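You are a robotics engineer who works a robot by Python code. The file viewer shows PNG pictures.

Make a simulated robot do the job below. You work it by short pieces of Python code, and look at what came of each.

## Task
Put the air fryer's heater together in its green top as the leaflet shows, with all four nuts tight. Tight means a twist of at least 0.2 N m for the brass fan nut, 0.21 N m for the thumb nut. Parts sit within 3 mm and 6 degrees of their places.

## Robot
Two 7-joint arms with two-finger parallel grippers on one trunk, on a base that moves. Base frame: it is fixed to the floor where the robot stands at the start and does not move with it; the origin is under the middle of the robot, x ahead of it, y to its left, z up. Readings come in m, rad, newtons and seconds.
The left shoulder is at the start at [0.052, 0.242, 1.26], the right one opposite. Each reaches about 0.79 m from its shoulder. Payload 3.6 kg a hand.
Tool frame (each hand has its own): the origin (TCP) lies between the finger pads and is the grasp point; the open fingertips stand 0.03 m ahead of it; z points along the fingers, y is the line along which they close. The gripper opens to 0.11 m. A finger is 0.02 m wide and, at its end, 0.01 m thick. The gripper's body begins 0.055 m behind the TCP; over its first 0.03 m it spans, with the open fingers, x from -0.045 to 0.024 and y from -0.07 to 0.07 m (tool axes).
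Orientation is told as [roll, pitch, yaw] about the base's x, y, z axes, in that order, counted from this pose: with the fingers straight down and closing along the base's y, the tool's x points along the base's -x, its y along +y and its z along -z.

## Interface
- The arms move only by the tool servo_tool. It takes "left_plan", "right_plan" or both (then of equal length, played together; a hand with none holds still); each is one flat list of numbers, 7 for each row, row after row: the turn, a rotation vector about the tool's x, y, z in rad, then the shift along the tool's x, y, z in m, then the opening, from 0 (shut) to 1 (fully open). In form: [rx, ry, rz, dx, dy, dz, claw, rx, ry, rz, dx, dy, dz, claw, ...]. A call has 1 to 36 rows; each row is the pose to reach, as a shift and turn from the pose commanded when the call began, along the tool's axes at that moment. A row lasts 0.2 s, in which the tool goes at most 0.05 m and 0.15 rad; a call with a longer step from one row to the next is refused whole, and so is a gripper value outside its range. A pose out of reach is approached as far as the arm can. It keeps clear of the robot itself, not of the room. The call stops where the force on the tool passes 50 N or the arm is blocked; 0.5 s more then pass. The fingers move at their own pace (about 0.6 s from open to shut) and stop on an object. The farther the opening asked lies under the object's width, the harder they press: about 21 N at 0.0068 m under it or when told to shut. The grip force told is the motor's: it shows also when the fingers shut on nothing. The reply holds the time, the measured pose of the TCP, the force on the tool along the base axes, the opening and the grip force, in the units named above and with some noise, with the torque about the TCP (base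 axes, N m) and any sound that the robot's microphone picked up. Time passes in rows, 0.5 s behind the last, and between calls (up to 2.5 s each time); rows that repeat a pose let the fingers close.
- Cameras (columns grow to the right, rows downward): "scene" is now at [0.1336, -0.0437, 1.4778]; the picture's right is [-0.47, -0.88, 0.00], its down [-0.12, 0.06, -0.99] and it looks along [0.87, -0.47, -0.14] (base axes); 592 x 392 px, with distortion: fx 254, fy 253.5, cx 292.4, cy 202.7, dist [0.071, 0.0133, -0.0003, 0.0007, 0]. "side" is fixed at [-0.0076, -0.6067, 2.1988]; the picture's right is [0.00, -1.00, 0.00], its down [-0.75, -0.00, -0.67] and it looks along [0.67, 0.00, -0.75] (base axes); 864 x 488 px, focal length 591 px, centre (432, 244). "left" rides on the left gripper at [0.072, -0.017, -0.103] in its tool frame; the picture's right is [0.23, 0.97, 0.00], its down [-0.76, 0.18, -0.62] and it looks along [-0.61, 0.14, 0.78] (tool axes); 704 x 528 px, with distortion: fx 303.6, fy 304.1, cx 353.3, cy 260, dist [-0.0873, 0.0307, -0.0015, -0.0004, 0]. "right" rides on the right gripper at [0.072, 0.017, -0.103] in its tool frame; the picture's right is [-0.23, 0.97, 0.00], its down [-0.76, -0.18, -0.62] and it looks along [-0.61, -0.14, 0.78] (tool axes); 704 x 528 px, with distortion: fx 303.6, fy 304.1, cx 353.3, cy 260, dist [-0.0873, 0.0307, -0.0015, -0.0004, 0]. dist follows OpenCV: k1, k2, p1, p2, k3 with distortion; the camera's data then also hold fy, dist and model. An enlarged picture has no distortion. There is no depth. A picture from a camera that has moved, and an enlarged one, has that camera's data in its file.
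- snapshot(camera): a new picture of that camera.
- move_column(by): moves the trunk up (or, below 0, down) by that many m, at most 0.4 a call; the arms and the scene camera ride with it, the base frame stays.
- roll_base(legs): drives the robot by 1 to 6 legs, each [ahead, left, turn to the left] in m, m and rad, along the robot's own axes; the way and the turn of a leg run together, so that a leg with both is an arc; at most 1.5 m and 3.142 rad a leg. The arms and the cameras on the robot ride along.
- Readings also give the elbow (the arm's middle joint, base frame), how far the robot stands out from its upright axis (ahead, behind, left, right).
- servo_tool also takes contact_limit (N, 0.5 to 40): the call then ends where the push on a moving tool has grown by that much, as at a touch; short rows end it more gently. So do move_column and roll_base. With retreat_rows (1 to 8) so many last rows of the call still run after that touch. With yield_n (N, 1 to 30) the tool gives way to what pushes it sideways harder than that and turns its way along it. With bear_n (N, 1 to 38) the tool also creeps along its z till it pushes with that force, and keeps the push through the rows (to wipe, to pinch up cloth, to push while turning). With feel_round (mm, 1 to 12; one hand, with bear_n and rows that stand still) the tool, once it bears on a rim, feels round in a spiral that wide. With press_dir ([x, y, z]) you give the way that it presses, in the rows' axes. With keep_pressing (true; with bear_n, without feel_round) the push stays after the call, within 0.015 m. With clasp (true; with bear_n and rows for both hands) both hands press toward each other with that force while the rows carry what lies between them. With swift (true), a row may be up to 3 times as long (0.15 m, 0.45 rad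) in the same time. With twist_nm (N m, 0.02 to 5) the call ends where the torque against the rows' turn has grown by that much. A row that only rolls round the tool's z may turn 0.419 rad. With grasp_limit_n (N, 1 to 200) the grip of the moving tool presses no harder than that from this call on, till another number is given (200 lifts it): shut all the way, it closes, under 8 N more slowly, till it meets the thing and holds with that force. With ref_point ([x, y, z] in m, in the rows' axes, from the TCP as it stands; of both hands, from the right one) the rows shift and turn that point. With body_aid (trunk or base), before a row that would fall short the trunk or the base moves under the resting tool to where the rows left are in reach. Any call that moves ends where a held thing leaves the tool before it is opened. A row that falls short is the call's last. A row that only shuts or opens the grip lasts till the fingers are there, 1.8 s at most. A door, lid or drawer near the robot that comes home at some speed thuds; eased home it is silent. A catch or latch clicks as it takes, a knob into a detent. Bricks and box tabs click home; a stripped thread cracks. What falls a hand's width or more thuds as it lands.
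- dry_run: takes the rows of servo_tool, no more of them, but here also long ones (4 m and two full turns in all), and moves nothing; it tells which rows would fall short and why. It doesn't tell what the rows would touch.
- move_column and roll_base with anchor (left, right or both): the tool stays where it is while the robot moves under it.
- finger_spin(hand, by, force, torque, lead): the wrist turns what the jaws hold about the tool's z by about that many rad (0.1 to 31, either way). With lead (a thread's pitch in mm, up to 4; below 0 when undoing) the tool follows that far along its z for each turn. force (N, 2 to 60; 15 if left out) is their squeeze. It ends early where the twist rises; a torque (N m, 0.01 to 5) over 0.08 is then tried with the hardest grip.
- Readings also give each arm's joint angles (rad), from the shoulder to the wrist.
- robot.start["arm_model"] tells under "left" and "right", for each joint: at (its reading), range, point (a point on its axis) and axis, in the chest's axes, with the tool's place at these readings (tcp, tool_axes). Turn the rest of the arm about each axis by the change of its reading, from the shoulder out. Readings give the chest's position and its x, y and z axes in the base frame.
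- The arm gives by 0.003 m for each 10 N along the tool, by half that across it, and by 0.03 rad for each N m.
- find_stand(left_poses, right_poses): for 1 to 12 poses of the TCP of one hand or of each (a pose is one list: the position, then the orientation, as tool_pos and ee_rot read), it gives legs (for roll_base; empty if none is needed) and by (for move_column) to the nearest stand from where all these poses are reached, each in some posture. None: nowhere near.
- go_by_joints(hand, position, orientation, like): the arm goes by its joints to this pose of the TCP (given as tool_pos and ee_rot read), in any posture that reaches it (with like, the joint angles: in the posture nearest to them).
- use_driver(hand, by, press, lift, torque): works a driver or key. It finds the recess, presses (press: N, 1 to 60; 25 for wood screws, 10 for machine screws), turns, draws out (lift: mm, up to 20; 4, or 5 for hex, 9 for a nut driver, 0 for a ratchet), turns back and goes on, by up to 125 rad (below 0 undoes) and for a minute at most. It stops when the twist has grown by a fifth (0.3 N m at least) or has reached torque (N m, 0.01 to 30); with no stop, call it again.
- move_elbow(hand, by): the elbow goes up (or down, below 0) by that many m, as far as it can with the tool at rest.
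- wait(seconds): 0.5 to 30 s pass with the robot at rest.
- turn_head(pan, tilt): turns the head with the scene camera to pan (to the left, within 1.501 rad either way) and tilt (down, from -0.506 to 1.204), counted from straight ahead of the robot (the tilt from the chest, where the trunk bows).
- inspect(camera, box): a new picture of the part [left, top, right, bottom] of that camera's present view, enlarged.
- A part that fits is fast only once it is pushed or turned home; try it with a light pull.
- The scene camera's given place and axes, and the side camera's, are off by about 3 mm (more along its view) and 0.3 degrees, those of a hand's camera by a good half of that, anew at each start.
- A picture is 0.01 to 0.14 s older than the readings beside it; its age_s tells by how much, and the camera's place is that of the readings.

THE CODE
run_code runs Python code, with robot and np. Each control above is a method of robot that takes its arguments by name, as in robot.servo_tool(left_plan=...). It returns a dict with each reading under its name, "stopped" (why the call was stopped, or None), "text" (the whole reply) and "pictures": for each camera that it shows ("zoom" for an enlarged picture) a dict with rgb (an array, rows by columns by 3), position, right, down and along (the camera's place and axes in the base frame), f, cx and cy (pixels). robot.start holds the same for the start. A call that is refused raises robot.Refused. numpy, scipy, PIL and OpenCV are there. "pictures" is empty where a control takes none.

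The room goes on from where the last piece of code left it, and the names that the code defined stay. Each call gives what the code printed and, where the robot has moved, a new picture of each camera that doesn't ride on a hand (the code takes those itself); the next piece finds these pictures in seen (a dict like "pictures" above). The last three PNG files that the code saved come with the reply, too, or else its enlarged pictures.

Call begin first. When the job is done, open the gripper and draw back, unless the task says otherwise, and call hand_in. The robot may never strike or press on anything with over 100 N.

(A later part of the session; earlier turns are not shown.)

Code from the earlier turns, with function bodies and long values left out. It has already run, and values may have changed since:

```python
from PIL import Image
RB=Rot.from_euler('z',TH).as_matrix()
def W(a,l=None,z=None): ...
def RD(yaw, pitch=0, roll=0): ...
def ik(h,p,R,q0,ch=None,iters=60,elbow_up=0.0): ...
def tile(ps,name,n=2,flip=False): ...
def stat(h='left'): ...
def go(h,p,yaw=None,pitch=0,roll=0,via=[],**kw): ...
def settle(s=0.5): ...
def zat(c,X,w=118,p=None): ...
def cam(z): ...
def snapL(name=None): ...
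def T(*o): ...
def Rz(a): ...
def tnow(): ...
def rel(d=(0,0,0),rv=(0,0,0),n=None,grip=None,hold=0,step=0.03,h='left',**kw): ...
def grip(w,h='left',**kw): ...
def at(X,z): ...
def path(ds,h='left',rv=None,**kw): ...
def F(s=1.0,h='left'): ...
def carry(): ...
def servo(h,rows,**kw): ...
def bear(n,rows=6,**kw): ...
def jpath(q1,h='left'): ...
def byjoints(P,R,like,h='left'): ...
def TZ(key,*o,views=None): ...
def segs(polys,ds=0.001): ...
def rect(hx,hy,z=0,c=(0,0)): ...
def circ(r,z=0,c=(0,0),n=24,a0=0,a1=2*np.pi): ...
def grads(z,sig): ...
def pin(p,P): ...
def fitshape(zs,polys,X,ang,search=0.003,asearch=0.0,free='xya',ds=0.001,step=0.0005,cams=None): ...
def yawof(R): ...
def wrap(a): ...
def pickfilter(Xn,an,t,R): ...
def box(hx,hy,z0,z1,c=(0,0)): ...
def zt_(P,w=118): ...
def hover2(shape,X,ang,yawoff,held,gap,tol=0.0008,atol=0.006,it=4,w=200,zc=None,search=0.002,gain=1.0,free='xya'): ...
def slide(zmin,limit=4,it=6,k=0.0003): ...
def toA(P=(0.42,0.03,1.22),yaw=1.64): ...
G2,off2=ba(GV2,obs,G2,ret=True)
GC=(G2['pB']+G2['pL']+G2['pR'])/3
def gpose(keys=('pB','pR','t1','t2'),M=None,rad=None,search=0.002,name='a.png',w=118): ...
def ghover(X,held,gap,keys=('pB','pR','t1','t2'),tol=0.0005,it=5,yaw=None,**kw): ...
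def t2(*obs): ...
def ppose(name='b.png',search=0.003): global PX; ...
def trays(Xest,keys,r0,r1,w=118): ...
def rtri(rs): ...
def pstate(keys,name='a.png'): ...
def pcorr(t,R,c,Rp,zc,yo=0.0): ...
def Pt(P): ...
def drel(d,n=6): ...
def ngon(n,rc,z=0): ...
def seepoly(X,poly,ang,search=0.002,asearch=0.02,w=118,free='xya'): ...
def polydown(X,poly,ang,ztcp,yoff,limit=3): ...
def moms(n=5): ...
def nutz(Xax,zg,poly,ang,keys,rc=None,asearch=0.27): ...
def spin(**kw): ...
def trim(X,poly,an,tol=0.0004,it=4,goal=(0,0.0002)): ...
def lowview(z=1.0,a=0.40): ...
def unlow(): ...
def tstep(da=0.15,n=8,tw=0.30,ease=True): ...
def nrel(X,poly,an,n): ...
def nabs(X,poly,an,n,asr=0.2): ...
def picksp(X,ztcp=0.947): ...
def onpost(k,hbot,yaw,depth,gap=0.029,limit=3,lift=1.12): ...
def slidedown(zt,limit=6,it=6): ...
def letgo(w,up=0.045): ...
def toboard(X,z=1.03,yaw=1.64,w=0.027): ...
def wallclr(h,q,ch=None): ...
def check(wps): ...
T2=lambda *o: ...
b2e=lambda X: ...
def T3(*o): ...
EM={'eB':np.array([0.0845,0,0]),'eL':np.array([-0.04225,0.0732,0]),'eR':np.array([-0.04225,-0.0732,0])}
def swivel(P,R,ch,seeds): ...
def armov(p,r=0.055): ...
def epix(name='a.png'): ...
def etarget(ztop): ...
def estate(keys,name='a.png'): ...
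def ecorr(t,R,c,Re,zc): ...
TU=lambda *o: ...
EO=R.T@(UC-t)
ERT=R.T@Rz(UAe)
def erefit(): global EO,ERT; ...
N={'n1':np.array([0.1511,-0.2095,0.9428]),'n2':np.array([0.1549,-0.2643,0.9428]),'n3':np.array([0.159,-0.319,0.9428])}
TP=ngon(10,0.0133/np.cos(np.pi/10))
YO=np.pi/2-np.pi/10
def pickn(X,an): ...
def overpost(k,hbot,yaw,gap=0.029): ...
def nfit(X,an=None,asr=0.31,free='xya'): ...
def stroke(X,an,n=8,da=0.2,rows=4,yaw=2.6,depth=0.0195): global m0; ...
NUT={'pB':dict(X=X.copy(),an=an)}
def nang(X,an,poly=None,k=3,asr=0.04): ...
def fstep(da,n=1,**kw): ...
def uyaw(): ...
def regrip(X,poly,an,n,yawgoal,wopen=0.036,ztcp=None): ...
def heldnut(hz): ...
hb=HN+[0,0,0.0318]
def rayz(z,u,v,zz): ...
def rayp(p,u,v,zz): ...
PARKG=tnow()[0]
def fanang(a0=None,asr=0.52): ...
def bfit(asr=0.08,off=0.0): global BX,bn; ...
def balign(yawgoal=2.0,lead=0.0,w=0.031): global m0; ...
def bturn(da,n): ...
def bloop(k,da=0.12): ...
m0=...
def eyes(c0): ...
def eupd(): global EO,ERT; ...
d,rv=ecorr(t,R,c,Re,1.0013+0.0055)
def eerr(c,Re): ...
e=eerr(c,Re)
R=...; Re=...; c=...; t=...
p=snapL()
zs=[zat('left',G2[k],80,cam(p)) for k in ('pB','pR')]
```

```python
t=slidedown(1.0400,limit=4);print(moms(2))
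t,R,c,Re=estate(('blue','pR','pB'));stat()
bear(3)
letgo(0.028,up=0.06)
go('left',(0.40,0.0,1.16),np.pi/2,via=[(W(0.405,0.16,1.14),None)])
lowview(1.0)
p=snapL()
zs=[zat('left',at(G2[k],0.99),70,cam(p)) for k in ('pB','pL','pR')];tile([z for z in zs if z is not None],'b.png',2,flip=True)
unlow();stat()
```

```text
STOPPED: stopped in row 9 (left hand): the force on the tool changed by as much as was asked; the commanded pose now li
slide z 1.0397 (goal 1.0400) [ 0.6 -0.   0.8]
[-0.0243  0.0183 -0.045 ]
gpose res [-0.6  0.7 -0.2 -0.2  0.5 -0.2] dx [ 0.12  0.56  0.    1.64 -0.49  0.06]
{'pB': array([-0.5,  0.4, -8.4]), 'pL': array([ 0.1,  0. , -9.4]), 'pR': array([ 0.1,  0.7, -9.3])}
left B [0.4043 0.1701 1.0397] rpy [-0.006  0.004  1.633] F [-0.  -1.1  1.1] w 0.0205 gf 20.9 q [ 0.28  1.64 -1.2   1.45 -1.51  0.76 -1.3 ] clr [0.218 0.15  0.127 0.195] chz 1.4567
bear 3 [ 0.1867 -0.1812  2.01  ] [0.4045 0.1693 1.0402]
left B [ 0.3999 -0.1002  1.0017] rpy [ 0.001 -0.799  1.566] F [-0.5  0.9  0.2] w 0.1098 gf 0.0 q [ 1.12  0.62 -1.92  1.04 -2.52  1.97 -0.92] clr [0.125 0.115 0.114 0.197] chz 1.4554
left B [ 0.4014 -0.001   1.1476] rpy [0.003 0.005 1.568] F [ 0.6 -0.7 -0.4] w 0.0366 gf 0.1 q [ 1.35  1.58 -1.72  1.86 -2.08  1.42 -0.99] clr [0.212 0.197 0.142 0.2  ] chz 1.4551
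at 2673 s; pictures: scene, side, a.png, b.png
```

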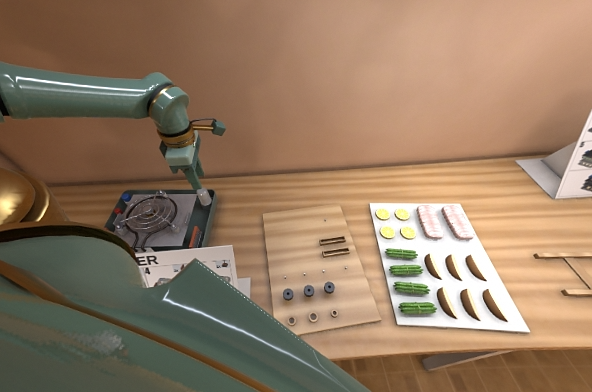

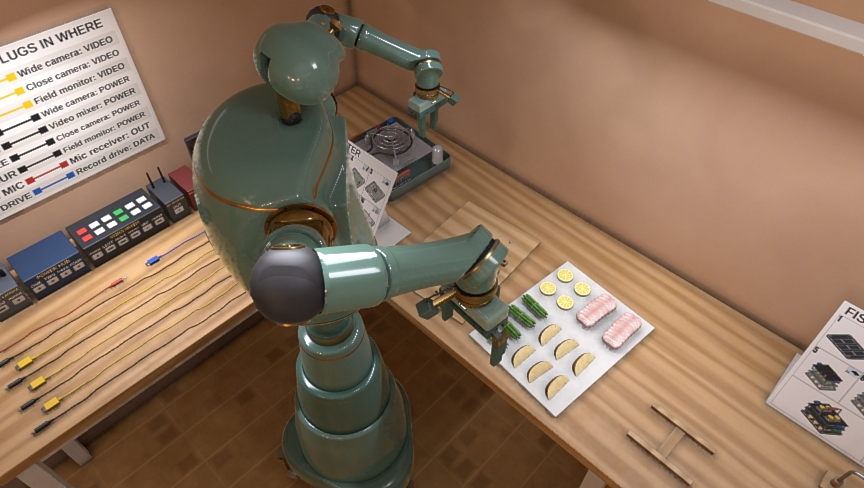

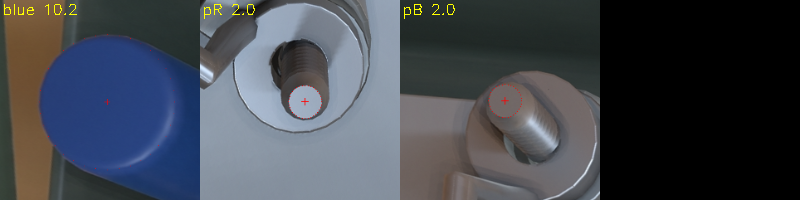

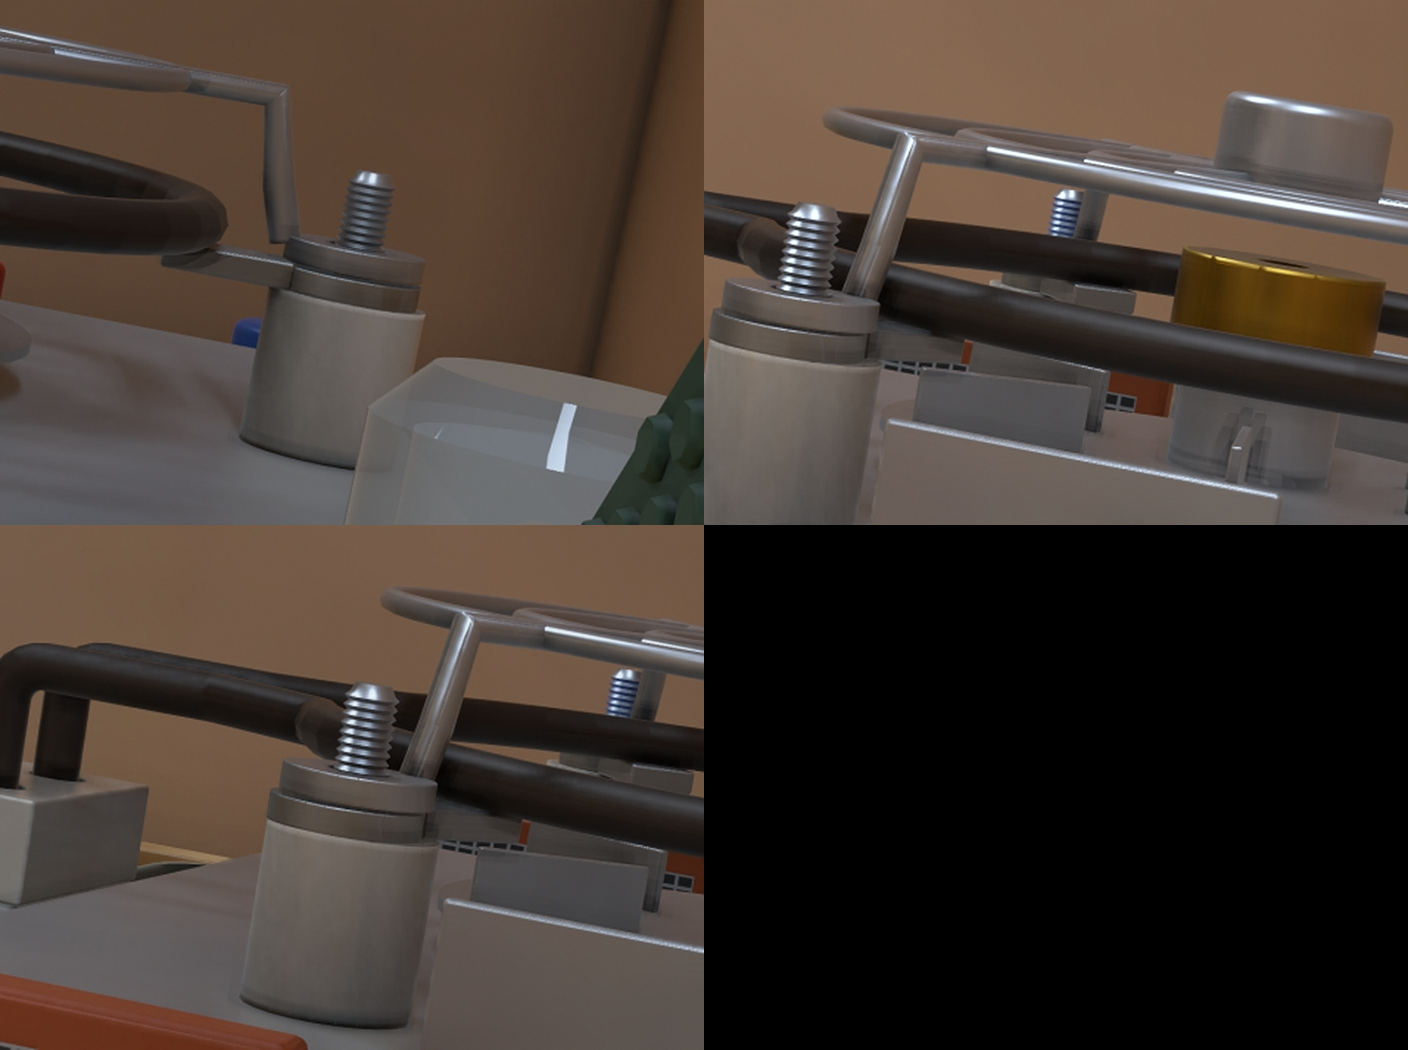

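```python
def raiseelbow():
    go('left',(0.42,0.03,1.22),1.64)
    q1,ok=ik('left',W(0.42,0.03,1.22),RD(1.64),[2.0,1.5,-2.3,1.8,-2.1,1.5,-1.1]);Pp=jpath(q1)
    assert ok and Pp[:,2].min()>1.12 and Pp[:,0].max()<0.5 and Pp[:,0].min()>0.3
    byjoints((0.42,0.03,1.22),RD(1.64),q1);stat()
def grabnut(X,ygoal=1.3):
    settle();z=zat('left',X,118);X,an,vis=fitshape(z,TP,X,0.0,search=0.004,asearch=0.31,free='xya',ds=0.001,step=0.001);print(X,an)
    y=an+YO;y=y+(np.pi/5)*np.round((ygoal-y)/(np.pi/5));an=y-YO
    go('left',at(X,0.995),y,grip=0.038/0.11,minclr=0.015)
    X,an,t,R,v,z=polydown(X,TP,an,0.9615,YO)
    X,an,t,R,v,z=trim(X,TP,an,tol=0.0005,it=3);stat()
    return pickn(X,an)
raiseelbow()
go('left',at(N['n3'],1.02),1.33,via=[(W(0.38,-0.25,1.16),None),(W(N['n3'][0],N['n3'][1],1.12),RD(1.33))],grip=0.042/0.11)
HN,yo,v=grabnut(N['n3'])
p=snapL();tile([p,v],'a.png',2)
```

```text
jpath min [0.4196 0.03   1.22  ] max [0.42   0.034  1.2217] clr [0.1983 0.1983 0.1632 0.2525]
None
left B [0.4203 0.0309 1.2216] rpy [0.   0.   1.64] F [ 0.5 -0.4 -0.3] w 0.0366 gf 0.0 q [ 1.74  1.68 -1.85  1.83 -2.16  1.75 -1.19] clr [0.211 0.212 0.164 0.253] chz 1.4541
[ 0.1574 -0.3185  0.9428] 0.08679794602188795
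in tool [-1.28 -1.16 18.44] dyaw -0.002 [ 0.1564 -0.3198  0.9612] [-0.2  0.3  0.2]
trim [-1.25 -1.14 18.45] [0.0009 0.0027]
trim [ 0.02  0.16 19.19] [0.002  0.0023]
left B [ 0.1583 -0.3178  0.9623] rpy [ 0.    -0.003  1.346] F [ 0.1 -0.1  0.3] w 0.0384 gf 0.0 q [ 1.08  0.42 -1.96  1.64 -2.49  1.26  0.01] clr [0.099 0.055 0.128 0.246] chz 1.4569
left B [ 0.1584 -0.3181  0.962 ] rpy [ 0.    -0.003  1.346] F [ 0.6 -0.5 -1. ] w 0.0267 gf 21.0 q [ 1.08  0.42 -1.96  1.63 -2.49  1.26  0.01] clr [0.099 0.055 0.128 0.246] chz 1.4569
in tool [-0.    0.41 18.9 ]
[] [-0.2111  0.0474  0.02  ]
[] [0.2088 0.1578 0.03  ]
held top [ 0.04  0.39 18.9 ] yo -1.2580477878827498
left B [ 0.1581 -0.3175  1.0067] rpy [ 0.    -0.003  1.346] F [1.5 1.5 0.2] w 0.0267 gf 20.7 q [ 1.18  0.47 -1.94  1.78 -2.47  1.35  0.02] clr [0.128 0.08  0.128 0.246] chz 1.4568
at 2693 s; pictures: scene, side, a.png
```

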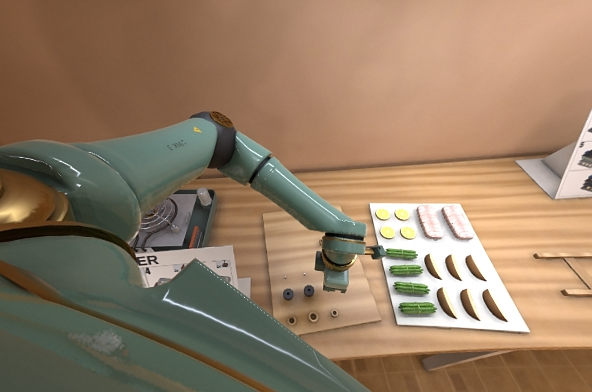

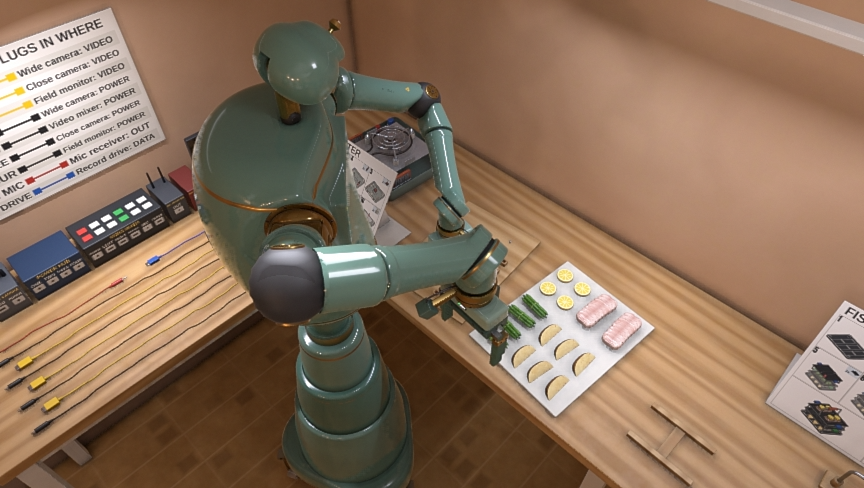

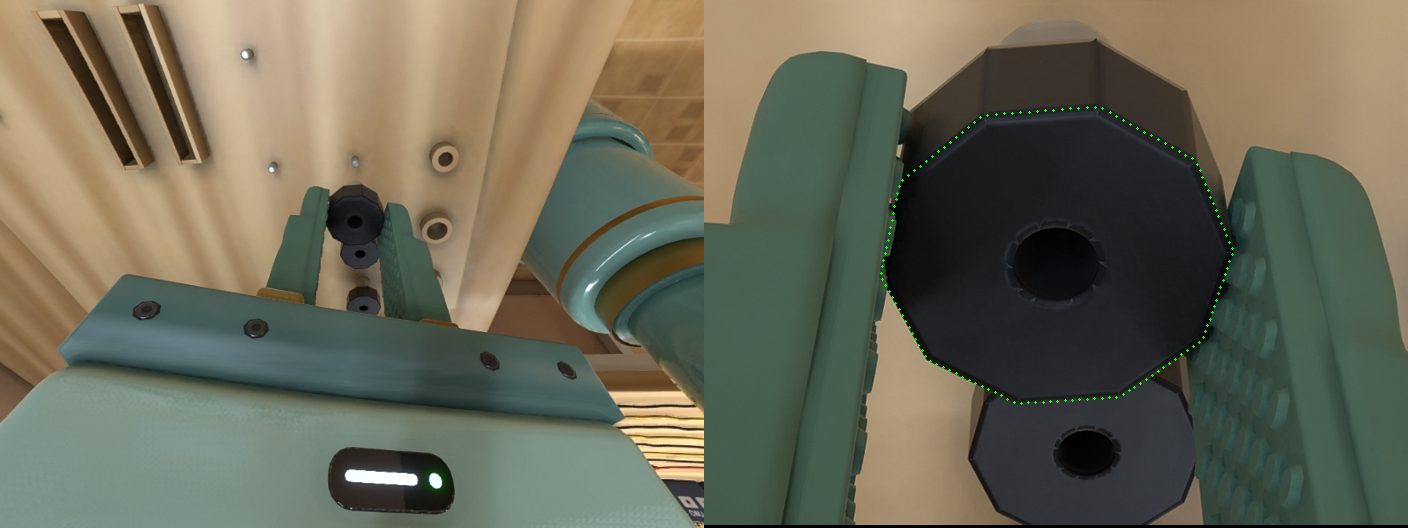

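```python
def seatnut(k,yaw=2.6):
    global hb
    hb=HN+[0,0,0.0318]
    c,t,R,v,z=overpost(k,hb,yaw)
    d=c-(t+R@hb);z0=t[2]+d[2]
    rel((d[0],d[1],d[2]+0.003),n=4,contact_limit=3)
    for i in range(4):
        r=rel((0,0,z0-0.008-tnow()[0][2]),n=12,contact_limit=4);f=F(0.8);sunk=z0-tnow()[0][2];print('sunk %.1f'%(sunk*1000),f.round(1))
        if sunk>0.0042: break
        u=f[:2]/max(np.linalg.norm(f[:2]),0.3)*0.0008
        path([(u[0],u[1],0.0012),(u[0],u[1],0.0006)])
    stat();return sunk,v
sunk,v=seatnut('pB')
p=snapL();z=zt_(hb);tile([p,z],'a.png',2)
```

```text
hover [  0.2   -0.17 -40.56] r 1.97 c [0.4896 0.1597 1.0013] tilt [0.0019 0.0029]
hover [ -0.81  -0.28 -30.67] r 1.98 c [0.4892 0.1606 1.0013] tilt [0.002  0.0025]
hover [ -0.98   0.79 -29.34] r 1.99 c [0.4892 0.1612 1.0013] tilt [0.0011 0.0027]
hover [  0.39  -1.35 -28.38] r 1.97 c [0.4893 0.162  1.0013] tilt [0.0018 0.0026]
hover [ -0.46   0.73 -28.16] r 1.97 c [0.4898 0.161  1.0013] tilt [0.0011 0.0026]
left B [0.4894 0.16   1.0807] rpy [-0.003  0.     2.603] F [-0.6 -0.7 -0.6] w 0.0267 gf 21.0 q [ 1.17  1.48 -1.83  1.11 -1.58  1.13 -0.6 ] clr [0.199 0.189 0.218 0.338] chz 1.457
STOPPED: stopped in row 12 (left hand): the force on the tool changed by as much as was asked; the commanded pose now l
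sunk 6.6 [0.1 0.3 0.4]
left B [0.4875 0.1605 1.0456] rpy [-0.003  0.     2.603] F [0.6 0.2 0.4] w 0.0267 gf 21.4 q [ 1.07  1.4  -1.84  1.01 -1.45  1.03 -0.64] clr [0.186 0.176 0.21  0.338] chz 1.457
at 2711 s; pictures: scene, side, a.png
```

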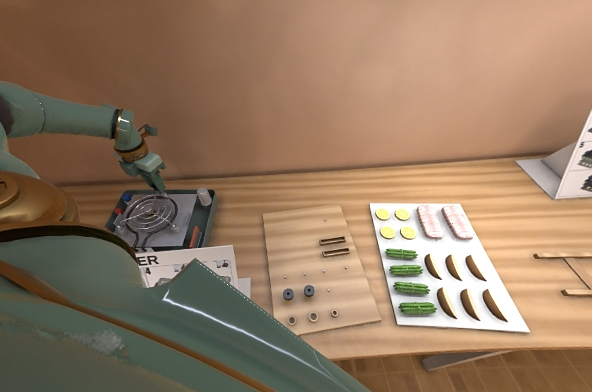

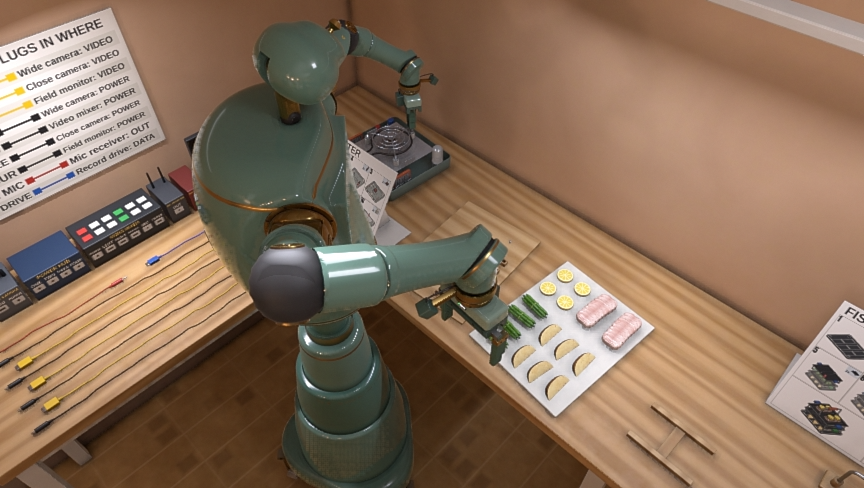

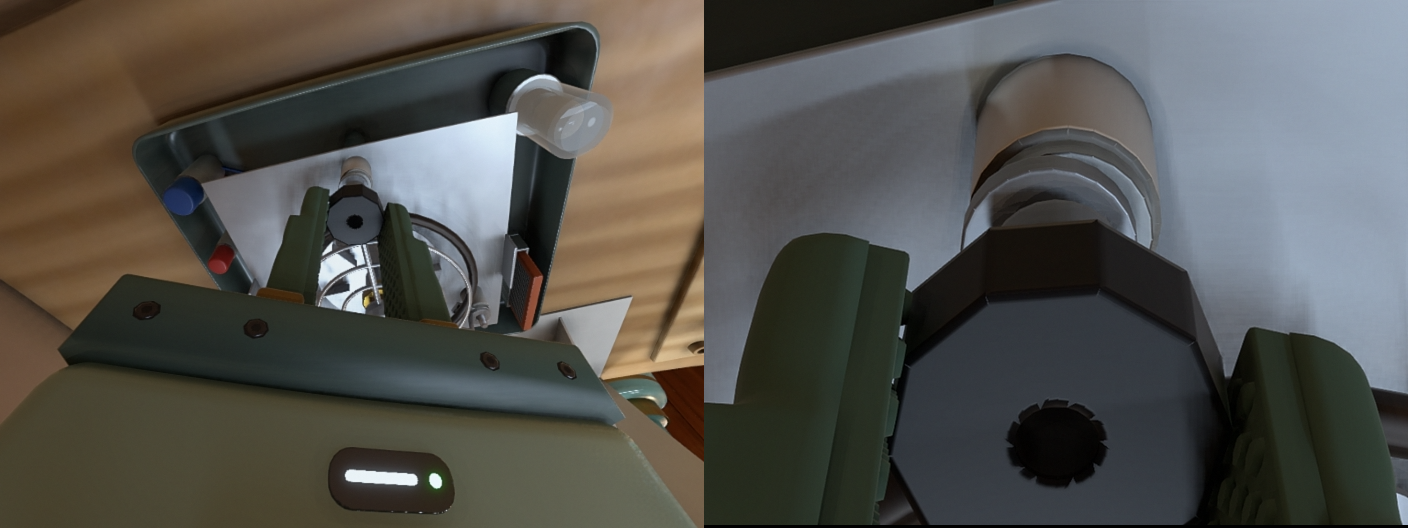

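```python
NS={}
def nstroke(da=1.885,rows=14,tw=0.21):
    y0=uyaw();s=NS
    r=servo('left',[[0,0,da*j/rows,0,0,0.00012*da*j/rows,0] for j in range(1,rows+1)],twist_nm=tw)
    m1=(np.array(r['left_moment'])@RB-m0)[2];r2=settle(0.5);m2=(np.array(r2['left_moment'])@RB-m0)[2];f=np.array(r2['left_mean force'])@RB
    dy=y0-uyaw();s['X'][2]=max(1.0236,s['X'][2]-0.00012*dy)
    z=zat('left',s['X'],118);Xn,a2,vis=fitshape(z,TP,s['X'],s['an']-dy+0.1,search=0.001,asearch=0.2,free='xya',ds=0.001,step=0.001)
    dn=s['an']-a2;s['an']=a2;s['X']=Xn;s['tot']+=dn;s['vis']=vis[0]
    print('tool %.2f nut %.2f tot %.2f m1 %.2f m2 %.2f'%(dy,dn,s['tot'],m1,m2),f.round(1),'z %.4f'%tnow()[0][2],r['left_grip_width']);return r,dy,dn,m1,m2
def nalign(yawgoal=2.6,depth=0.0195,lead=0.0,nm=2):
    global m0
    s=NS;grip(0.035);settle(0.5)
    y=s['an']+YO;y=y+(np.pi/5)*np.round((yawgoal-y)/(np.pi/5))+lead;cur=uyaw();t,R=tnow()
    dz=s['X'][2]+depth-t[2]
    rel((0,0,dz if abs(dz)>0.0008 else 0),rv=(0,0,y-cur),n=max(1,int(abs(y-cur)/0.14)+1))
    for i in range(3):
        settle(0.5);s['X'],s['an'],t,R,v,z=seepoly(s['X'],TP,s['an'],search=0.0015);e=R.T@(s['X']-t)
        if np.hypot(e[0],e[1]-0.0003)<0.0007 and abs(e[2]-depth)<0.0015 or i==2: break
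        d=R@np.array([e[0],e[1]-0.0003,0]);rv=np.cross(R[:,2],[0,0,-1.]);rv=rv if np.linalg.norm(rv)>0.005 else rv*0
        d=d-np.cross(rv,R@np.array([0,0,e[2]]));dz=depth-e[2];dz=dz if abs(dz)>0.001 else 0
        path([(d[0]*0.8,d[1]*0.8,dz+0.003),(d[0]*0.8,d[1]*0.8,dz)],rv=rv)
    m0=moms(nm);grip(0)
def nstart():
    global m0
    t,R=tnow();NS.update(X=t+R@HN,an=uyaw()+yo,tot=0.0);m0=moms(2)
    nstroke();zb=tnow()[0][2]
    r=rel((0,0,0.003),n=6,contact_limit=2.5);dz=tnow()[0][2]-zb;print('pull',F(0.6).round(1),dz);return bool(r['stopped']) and dz<0.0018
def nrun(k=16):
    for i in range(k):
        nalign();r,dy,dn,m1,m2=nstroke()
        if r['stopped'] or dy-dn>0.25 or m2>0.17: break
ok=nstart();print(ok)
if ok: nrun(7)
Image.fromarray(NS['vis']).save('a.png');stat()
```

```text
tool 1.89 nut 1.89 tot 1.89 m1 0.02 m2 0.01 [4.8 1.1 1.3] z 1.0450 0.0267
STOPPED: stopped in row 3 (left hand): the force on the tool changed by as much as was asked; the commanded pose now li
pull [ 4.9  1.  -0.9] 1.8406184058905595e-05
True
tool 1.89 nut 1.89 tot 3.78 m1 0.03 m2 0.01 [2.2 3.1 0.1] z 1.0474 0.0266
tool 1.89 nut 1.90 tot 5.69 m1 0.06 m2 0.01 [-2.5 -2.2  0.6] z 1.0457 0.0267
tool 1.89 nut 1.90 tot 7.59 m1 0.04 m2 0.04 [2.4 2.4 0.9] z 1.0464 0.0268
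tool 1.89 nut 1.90 tot 9.49 m1 0.02 m2 0.05 [ 5.3  1.6 -0.1] z 1.0447 0.0268
tool 1.88 nut 1.89 tot 11.38 m1 0.01 m2 0.04 [ 5.6 -0.4 -0.2] z 1.0444 0.0266
tool 1.89 nut 1.86 tot 13.24 m1 0.03 m2 0.02 [2.8 0.1 1.8] z 1.0455 0.0267
tool 1.89 nut 1.87 tot 15.11 m1 0.01 m2 -0.01 [ 2.7 -0.5 -0.1] z 1.0439 0.0265
left B [0.4892 0.1604 1.0437] rpy [-0.001 -0.004  0.706] F [ 3.  -0.4 -0.6] w 0.0265 gf 21.0 q [ 0.7   1.4  -1.36  1.01 -1.6   1.1  -2.53] clr [0.173 0.164 0.211 0.217] chz 1.457
at 2800 s; pictures: scene, side, a.png
```

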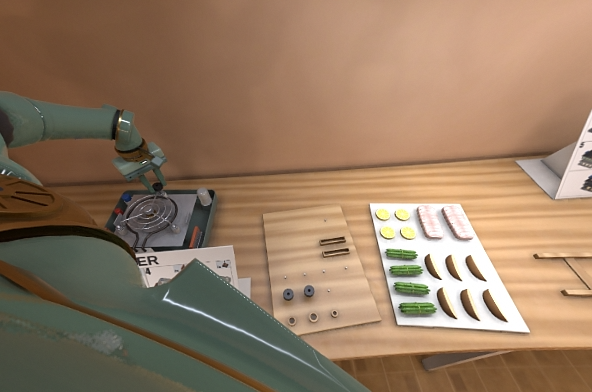

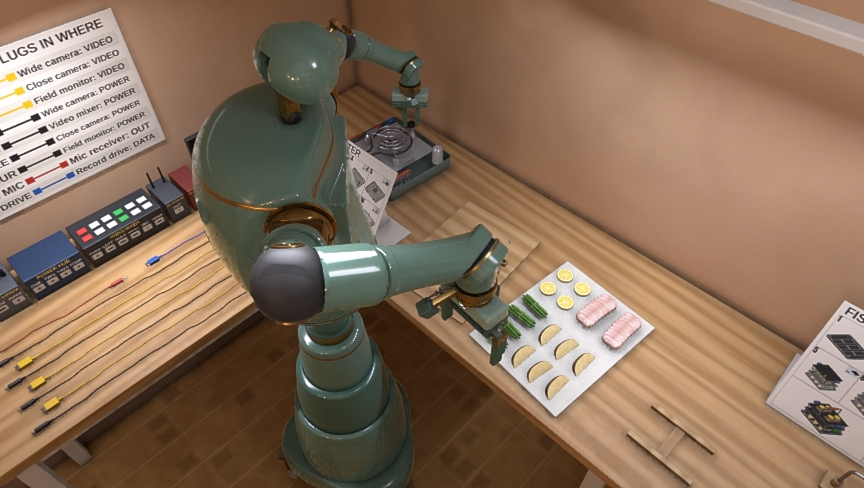

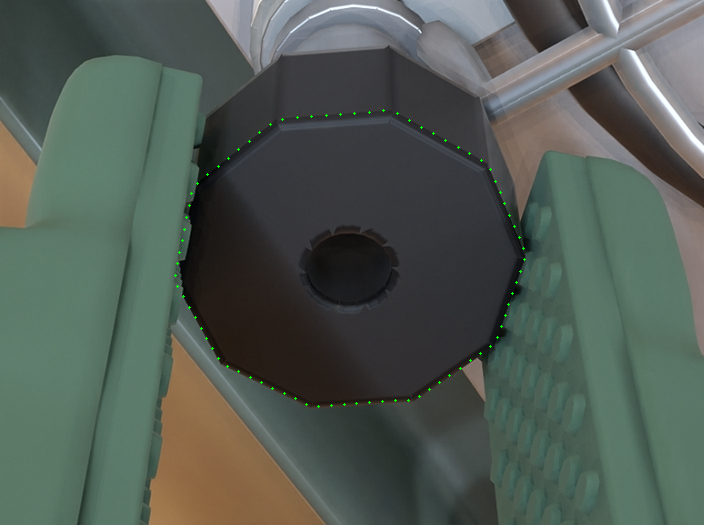

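```python
nrun(9)
Image.fromarray(NS['vis']).save('a.png');stat()
```

```text
tool 1.89 nut 1.88 tot 16.99 m1 0.01 m2 0.01 [ 4.4 -0.9  1.1] z 1.0427 0.0265
tool 1.89 nut 1.90 tot 18.89 m1 0.03 m2 0.05 [3.6 1.5 0.3] z 1.0431 0.0265
tool 1.89 nut 1.87 tot 20.76 m1 0.08 m2 -0.01 [ 2.3 -0.3  0. ] z 1.0423 0.0267
tool 1.88 nut 1.86 tot 22.63 m1 0.05 m2 0.06 [ 4.7  2.4 -0.4] z 1.0430 0.0263
tool 1.89 nut 1.87 tot 24.50 m1 0.04 m2 -0.01 [ 2.4 -0.2  1.1] z 1.0428 0.0268
tool 1.88 nut 1.87 tot 26.37 m1 0.13 m2 0.13 [ 2.  -0.5  0.2] z 1.0428 0.0267
STOPPED: stopped in row 6 (left hand): the torque grew by the amount asked; the commanded pose is now the measured one
tool 0.49 nut 0.25 tot 26.62 m1 -0.04 m2 0.03 [-0.8  0.6  0.9] z 1.0435 0.0266
left B [0.4881 0.1624 1.0436] rpy [-0.006  0.005  2.103] F [-0.2  0.9  2. ] w 0.0266 gf 21.1 q [ 0.62  1.4  -1.27  1.   -1.62  1.1  -1.14] clr [0.171 0.161 0.21  0.312] chz 1.4574
at 2881 s; pictures: scene, side, a.png
```

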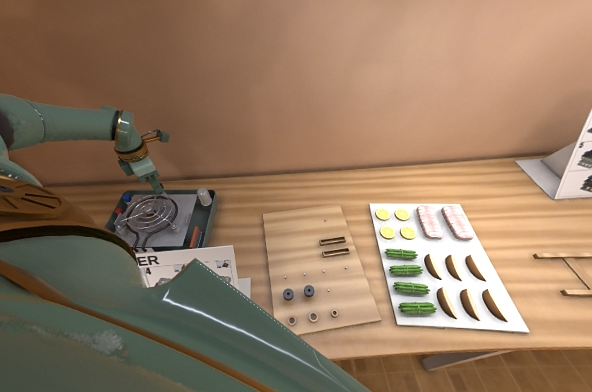

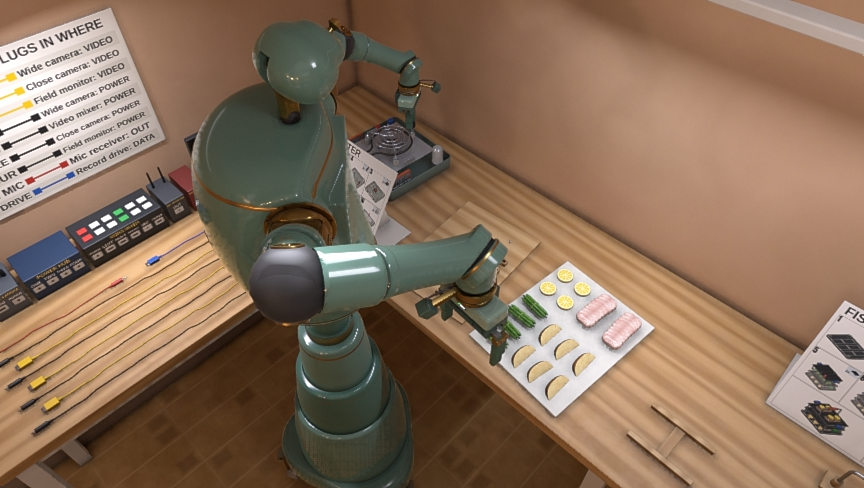

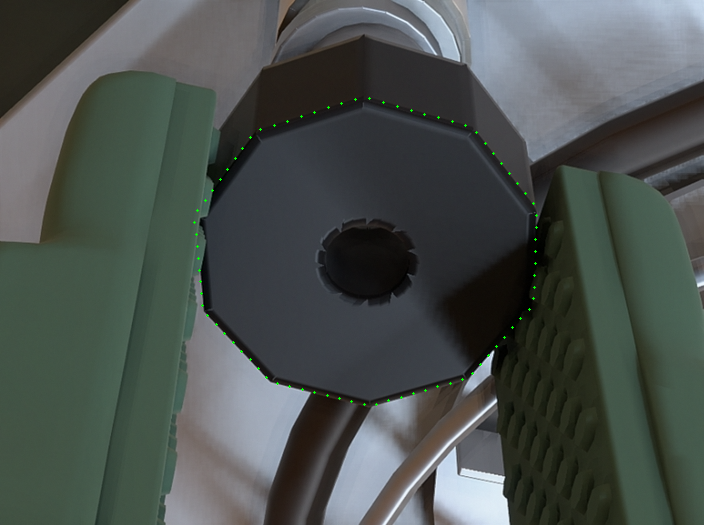

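```python
def nfinish(cycles=8,yaws=(2.0,1.5,2.4)):
    s=NS;still=0;best=0
    for k in range(cycles):
        nalign(yaws[k%len(yaws)],depth=0.019,lead=0.02,nm=6);a0=s['an'];out=[]
        for i in range(12):
            m1,r=fstep(0.025,3,twist_nm=0.45);m2=float((moms(1)-m0)[2]);out.append((round(float(m1),2),round(m2,2)))
            if i>=3 and i%2==1:
                a2=nabs(s['X'],TP,a0-0.025*i/2,10,asr=0.025*i/2+0.03)
                if 0.025*(i+1)-(a0-a2)>0.07: break
        s['an']=nang(s['X'],a2,k=2);dn=a0-s['an'];s['tot']+=dn;pk=max((a+b)/2 for a,b in out)
        print('nut %.3f tot %.3f peak %.2f'%(dn,s['tot'],pk),out,r['left_grip_width'])
        if abs(dn)<0.015: still+=1;best=max(best,pk)
        else: still=0;best=0
        if still>=2 and best>=0.235: print('tight');return True
    return False
print(nfinish());stat()
z=zat('left',NS['X'],118);Image.fromarray(z['rgb']).save('a.png')
```

```text
nut 0.113 tot 26.734 peak 0.12 [(0.09, 0.06), (0.14, 0.08), (0.13, 0.06), (0.05, 0.01), (0.15, 0.09), (0.1, 0.05), (0.14, 0.05), (0.07, 0.11)] 0.0269
nut 0.024 tot 26.758 peak 0.11 [(0.11, 0.11), (0.08, 0.1), (0.1, 0.06), (0.14, 0.07)] 0.0267
nut 0.250 tot 27.007 peak 0.17 [(0.12, 0.11), (0.19, 0.09), (0.13, 0.08), (0.14, 0.09), (0.09, 0.11), (0.16, 0.09), (0.14, 0.1), (0.13, 0.08), (0.21, 0.04), (0.15, 0.11), (0.16, 0.11), (0.18, 0.16)] 0.0267
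nut 0.217 tot 27.224 peak 0.21 [(0.17, 0.06), (0.12, 0.06), (0.17, 0.1), (0.15, 0.11), (0.17, 0.15), (0.21, 0.12), (0.16, 0.06), (0.13, 0.07), (0.15, 0.1), (0.16, 0.05), (0.22, 0.19), (0.21, 0.2)] 0.0268
nut 0.002 tot 27.227 peak 0.26 [(0.23, 0.28), (0.24, 0.22), (0.22, 0.19), (0.18, 0.2)] 0.0267
nut -0.021 tot 27.206 peak 0.17 [(0.16, 0.1), (0.1, 0.07), (0.14, 0.09), (0.17, 0.18)] 0.0267
nut 0.003 tot 27.209 peak 0.21 [(0.19, 0.18), (0.22, 0.21), (0.16, 0.18), (0.19, 0.18)] 0.0271
nut 0.009 tot 27.218 peak 0.22 [(0.24, 0.21), (0.17, 0.16), (0.23, 0.21), (0.22, 0.12)] 0.0268
False
left B [0.4904 0.1599 1.0433] rpy [0.002 0.004 1.649] F [-2.5  0.4 -2.9] w 0.0268 gf 20.6 q [ 0.58  1.39 -1.2   0.99 -1.65  1.13 -1.6 ] clr [0.168 0.16  0.211 0.281] chz 1.4579
at 3020 s; pictures: scene, side, a.png
```

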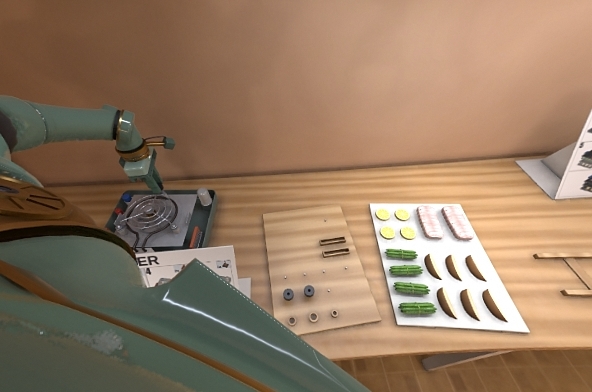

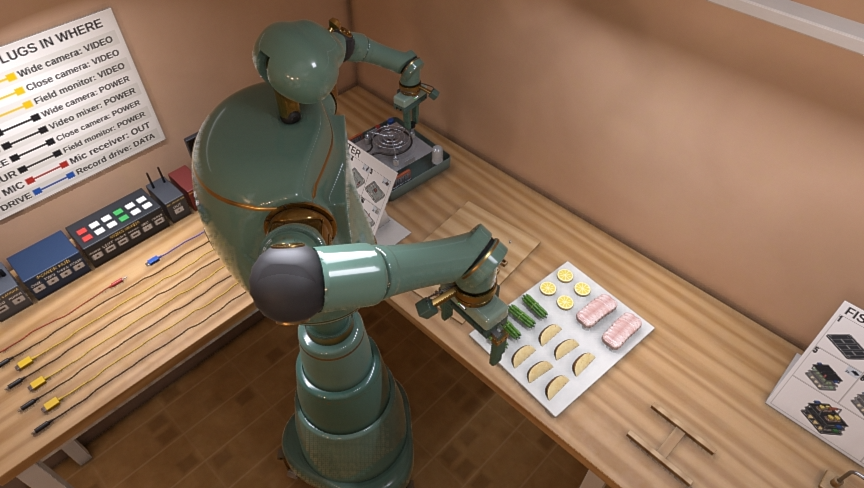

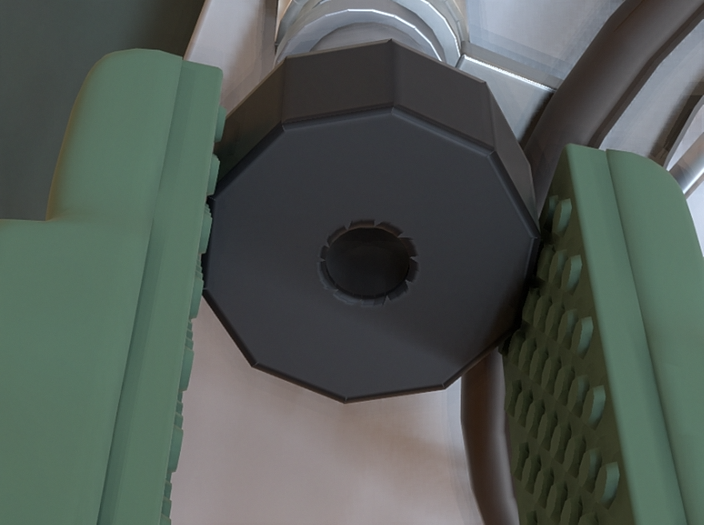

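```python
def nlast(cycles=8,yaws=(1.5,2.0,2.5),goal=0.24):
    s=NS
    for k in range(cycles):
        nalign(yaws[k%len(yaws)],depth=0.0185,lead=-0.005,nm=6);a0=s['an'];out=[]
        for i in range(6):
            m1,r=fstep(0.015,1,twist_nm=0.45);m2=float((moms(1)-m0)[2]);out.append((round(float(m1),2),round(m2,2)))
        s['an']=nang(s['X'],a0,k=2);dn=a0-s['an'];s['tot']+=dn
        v=np.sort([(a+b)/2 for a,b in out]);pk=v[-2:].mean()
        print('nut %.3f tot %.3f peak %.3f'%(dn,s['tot'],pk),out,r['left_grip_width'],F(0.5).round(1))
        if pk>=goal and abs(dn)<0.015: return True
    return False
ok=nlast();print(ok)
letgo(0.036,up=0.06);settle()
NUT['pB']=dict(X=NS['X'].copy(),an=nang(NS['X'],NS['an'],k=2));print(NUT['pB'],NS['an']);stat()
p=snapL();z=zat('left',NS['X'],118,cam(p));tile([p,z],'a.png',2)
```

```text
nut 0.000 tot 27.218 peak 0.258 [(0.24, 0.21), (0.2, 0.18), (0.23, 0.23), (0.28, 0.29), (0.22, 0.19), (0.18, 0.18)] 0.0269 [-3.3 -0.2  0.6]
True
{'X': array([0.4891, 0.1601, 1.0236]), 'an': -25.907781632304022} -25.90408579831712
left B [0.4908 0.1591 1.1015] rpy [0.002 0.005 1.649] F [-0.2 -0.6  0.5] w 0.0356 gf 0.1 q [ 0.63  1.52 -1.17  1.14 -1.71  1.24 -1.57] clr [0.198 0.19  0.222 0.281] chz 1.4573
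at 3039 s; pictures: scene, side, a.png
```

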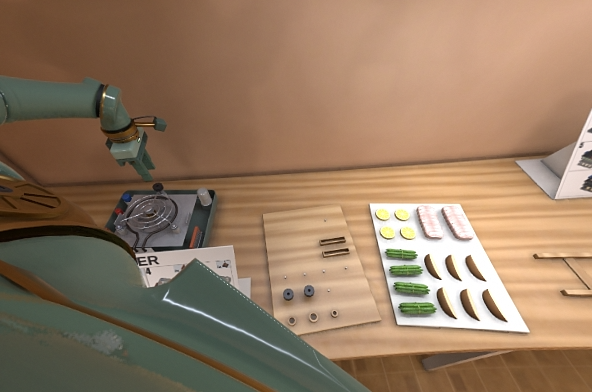

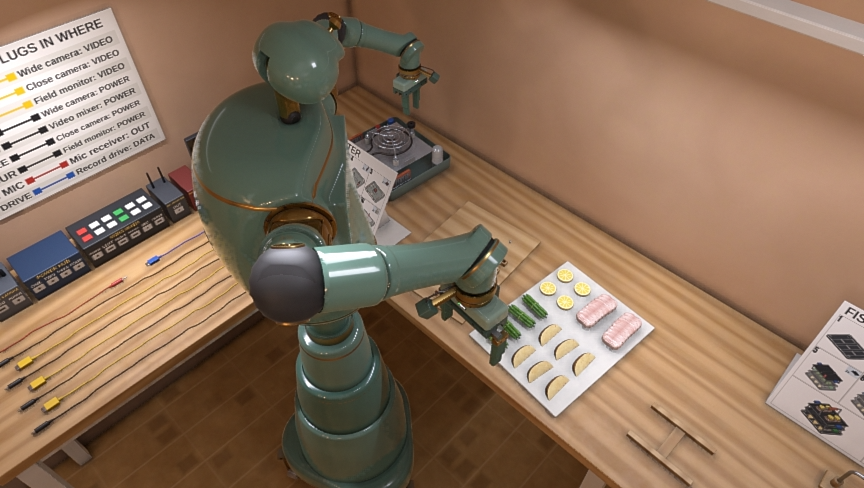

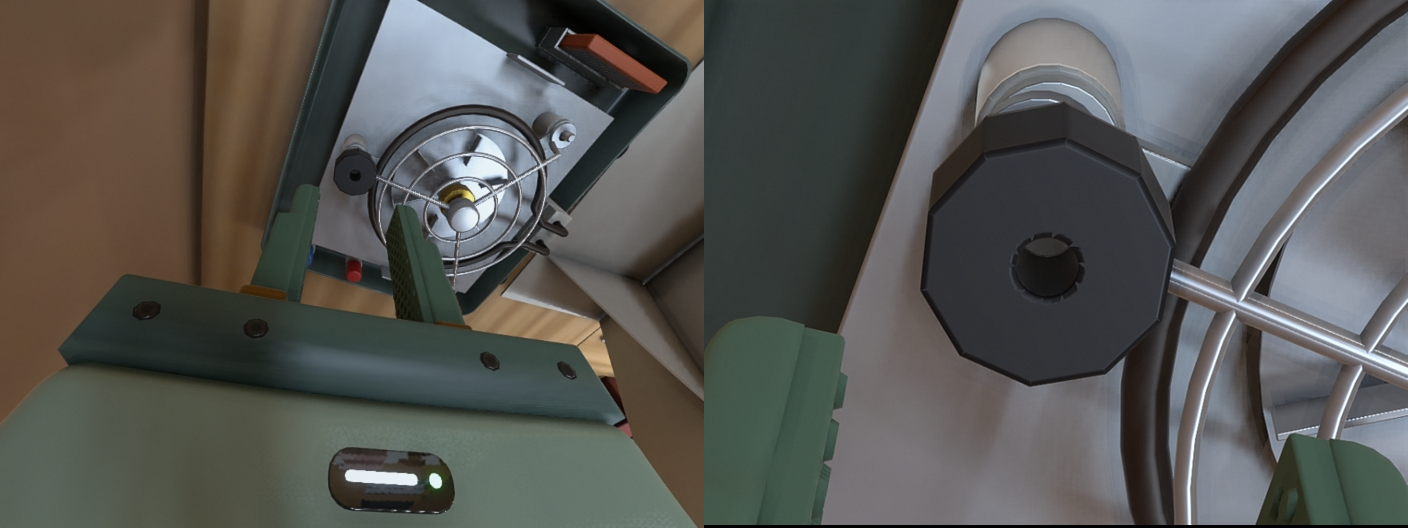

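```python
go('left',(0.45,0.12,1.16),1.64)
raiseelbow()
check([((0.38,-0.25,1.16),1.64),(at(N['n2'],1.12),1.2),(at(N['n2'],0.96),1.2)])
go('left',at(N['n2'],1.02),1.2,via=[(W(0.38,-0.25,1.16),None),(W(0.20,-0.30,1.12),RD(1.2)),(W(N['n2'][0],N['n2'][1],1.06),RD(1.2))],grip=0.042/0.11,minclr=0.02);stat()
HN,yo,v=grabnut(N['n2'],1.1)
p=snapL();tile([p,v],'a.png',2)
```

```text
jpath min [0.4183 0.03   1.2194] max [0.42   0.044  1.2222] clr [0.2013 0.2013 0.1617 0.2521]
None
left B [0.4174 0.0298 1.2185] rpy [-0.001 -0.002  1.645] F [-1.5  0.4  0.2] w 0.0356 gf 0.0 q [ 1.74  1.68 -1.84  1.84 -2.17  1.77 -1.18] clr [0.205 0.206 0.162 0.251] chz 1.4481
(array([ 0.1549, -0.2643,  0.96  ]), 1.2) every row is in reach [0.11  0.029 0.073 0.19 ] [0.592 0.266] [ 1.11  0.56 -2.04  1.82 -2.57  1.23 -0.03] elbow [ 0.29 -0.06  1.31] wrist [ 0.16 -0.26  1.15]
left B [ 0.155  -0.2647  1.0233] rpy [-0.001  0.     1.194] F [-0.5  0.4 -0.5] w 0.0416 gf 0.1 q [ 1.22  0.62 -2.    2.01 -2.54  1.37 -0.06] clr [0.14  0.061 0.076 0.192] chz 1.4492
[ 0.1543 -0.2631  0.9428] 0.06948671522214667
in tool [ 0.92  0.3  17.35] dyaw -0.006 [ 0.1546 -0.2632  0.9602] [-0.  -0.1 -0.1]
trim [ 0.91  0.36 17.39] [0.0007 0.0021]
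trim [-0.76  0.16 18.38] [0.001  0.0014]
trim [-0.07 -0.5  18.39] [0.0009 0.0021]
left B [ 0.1533 -0.2632  0.9607] rpy [ 0.    -0.002  1.332] F [-0.1 -0.1  0.1] w 0.0378 gf 0.1 q [ 1.06  0.57 -1.98  1.83 -2.6   1.28  0.06] clr [0.102 0.024 0.076 0.194] chz 1.4492
left B [ 0.1535 -0.2634  0.9607] rpy [ 0.    -0.002  1.332] F [-0.4  0.1 -0.3] w 0.0263 gf 20.7 q [ 1.06  0.57 -1.98  1.83 -2.61  1.28  0.06] clr [0.102 0.024 0.075 0.193] chz 1.4492
in tool [ 0.57  0.22 17.57]
[] [ 0.1338 -0.0244 -0.49  ]
[] [ 0.2344  0.044  -0.08  ]
held top [ 0.6   0.18 17.57] yo -1.2554709210821844
left B [ 0.1541 -0.2635  1.0075] rpy [ 0.    -0.002  1.332] F [-0.1 -0.4 -0.2] w 0.0263 gf 21.2 q [ 1.16  0.62 -1.96  1.97 -2.58  1.38  0.05] clr [0.127 0.048 0.075 0.193] chz 1.4491
at 3063 s; pictures: scene, side, a.png
```

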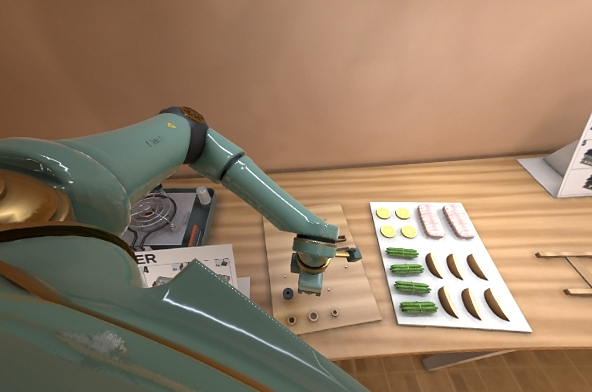

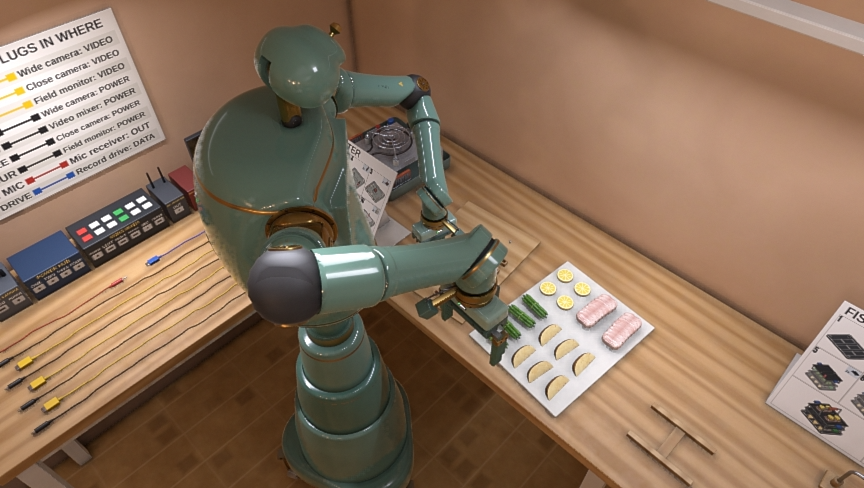

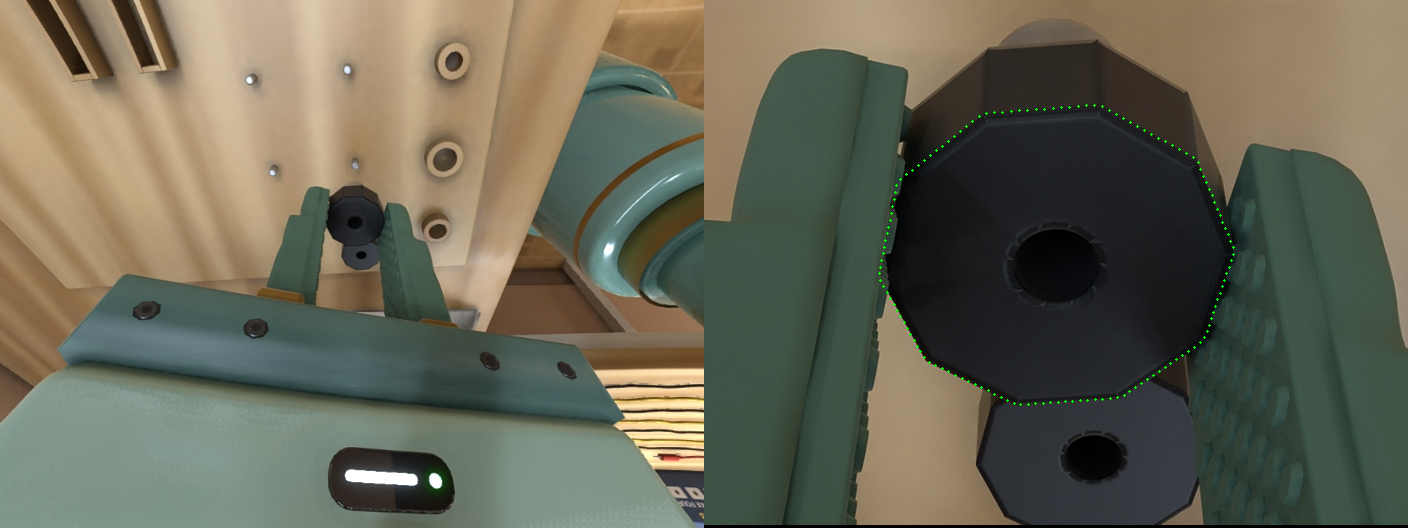

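```python
HN,v=heldnut(0.0185)
sunk,v2=seatnut('pL')
p=snapL();z=zt_(hb);tile([v,p,z,v2],'a.png',2)
```

```text
held [ 0.53  0.2  17.65] -1.2554495523820406
hover [ -1.38   1.95 -41.21] r 1.98 c [0.3677 0.2447 1.0012] tilt [-0.0054 -0.0005]
hover [ -1.08  -0.31 -28.93] r 1.99 c [0.368  0.2446 1.0012] tilt [ 0.0033 -0.0024]
hover [ -0.73  -0.32 -29.33] r 1.98 c [0.3682 0.2442 1.0012] tilt [ 0.0036 -0.0019]
hover [  0.59  -0.53 -28.84] r 1.98 c [0.3684 0.2441 1.0012] tilt [-0.0043  0.0089]
hover [  0.21  -0.4  -29.42] r 1.98 c [0.3688 0.2444 1.0012] tilt [ 0.0042 -0.0005]
left B [0.3665 0.2455 1.0806] rpy [-0.001  0.003  2.6  ] F [ 0.6 -0.2  0.1] w 0.0263 gf 21.1 q [ 1.51  1.95 -2.14  1.53 -1.8   1.09 -0.59] clr [0.21  0.128 0.098 0.216] chz 1.4489
STOPPED: stopped in row 10 (left hand): the force on the tool changed by as much as was asked; the commanded pose now l
sunk 5.9 [0.8 0.  0.3]
left B [0.3681 0.2438 1.0446] rpy [-0.001  0.003  2.6  ] F [0.7 0.3 0. ] w 0.0263 gf 20.9 q [ 1.56  1.87 -2.31  1.45 -1.7   0.95 -0.57] clr [0.197 0.112 0.091 0.217] chz 1.4489
at 3080 s; pictures: scene, side, a.png
```

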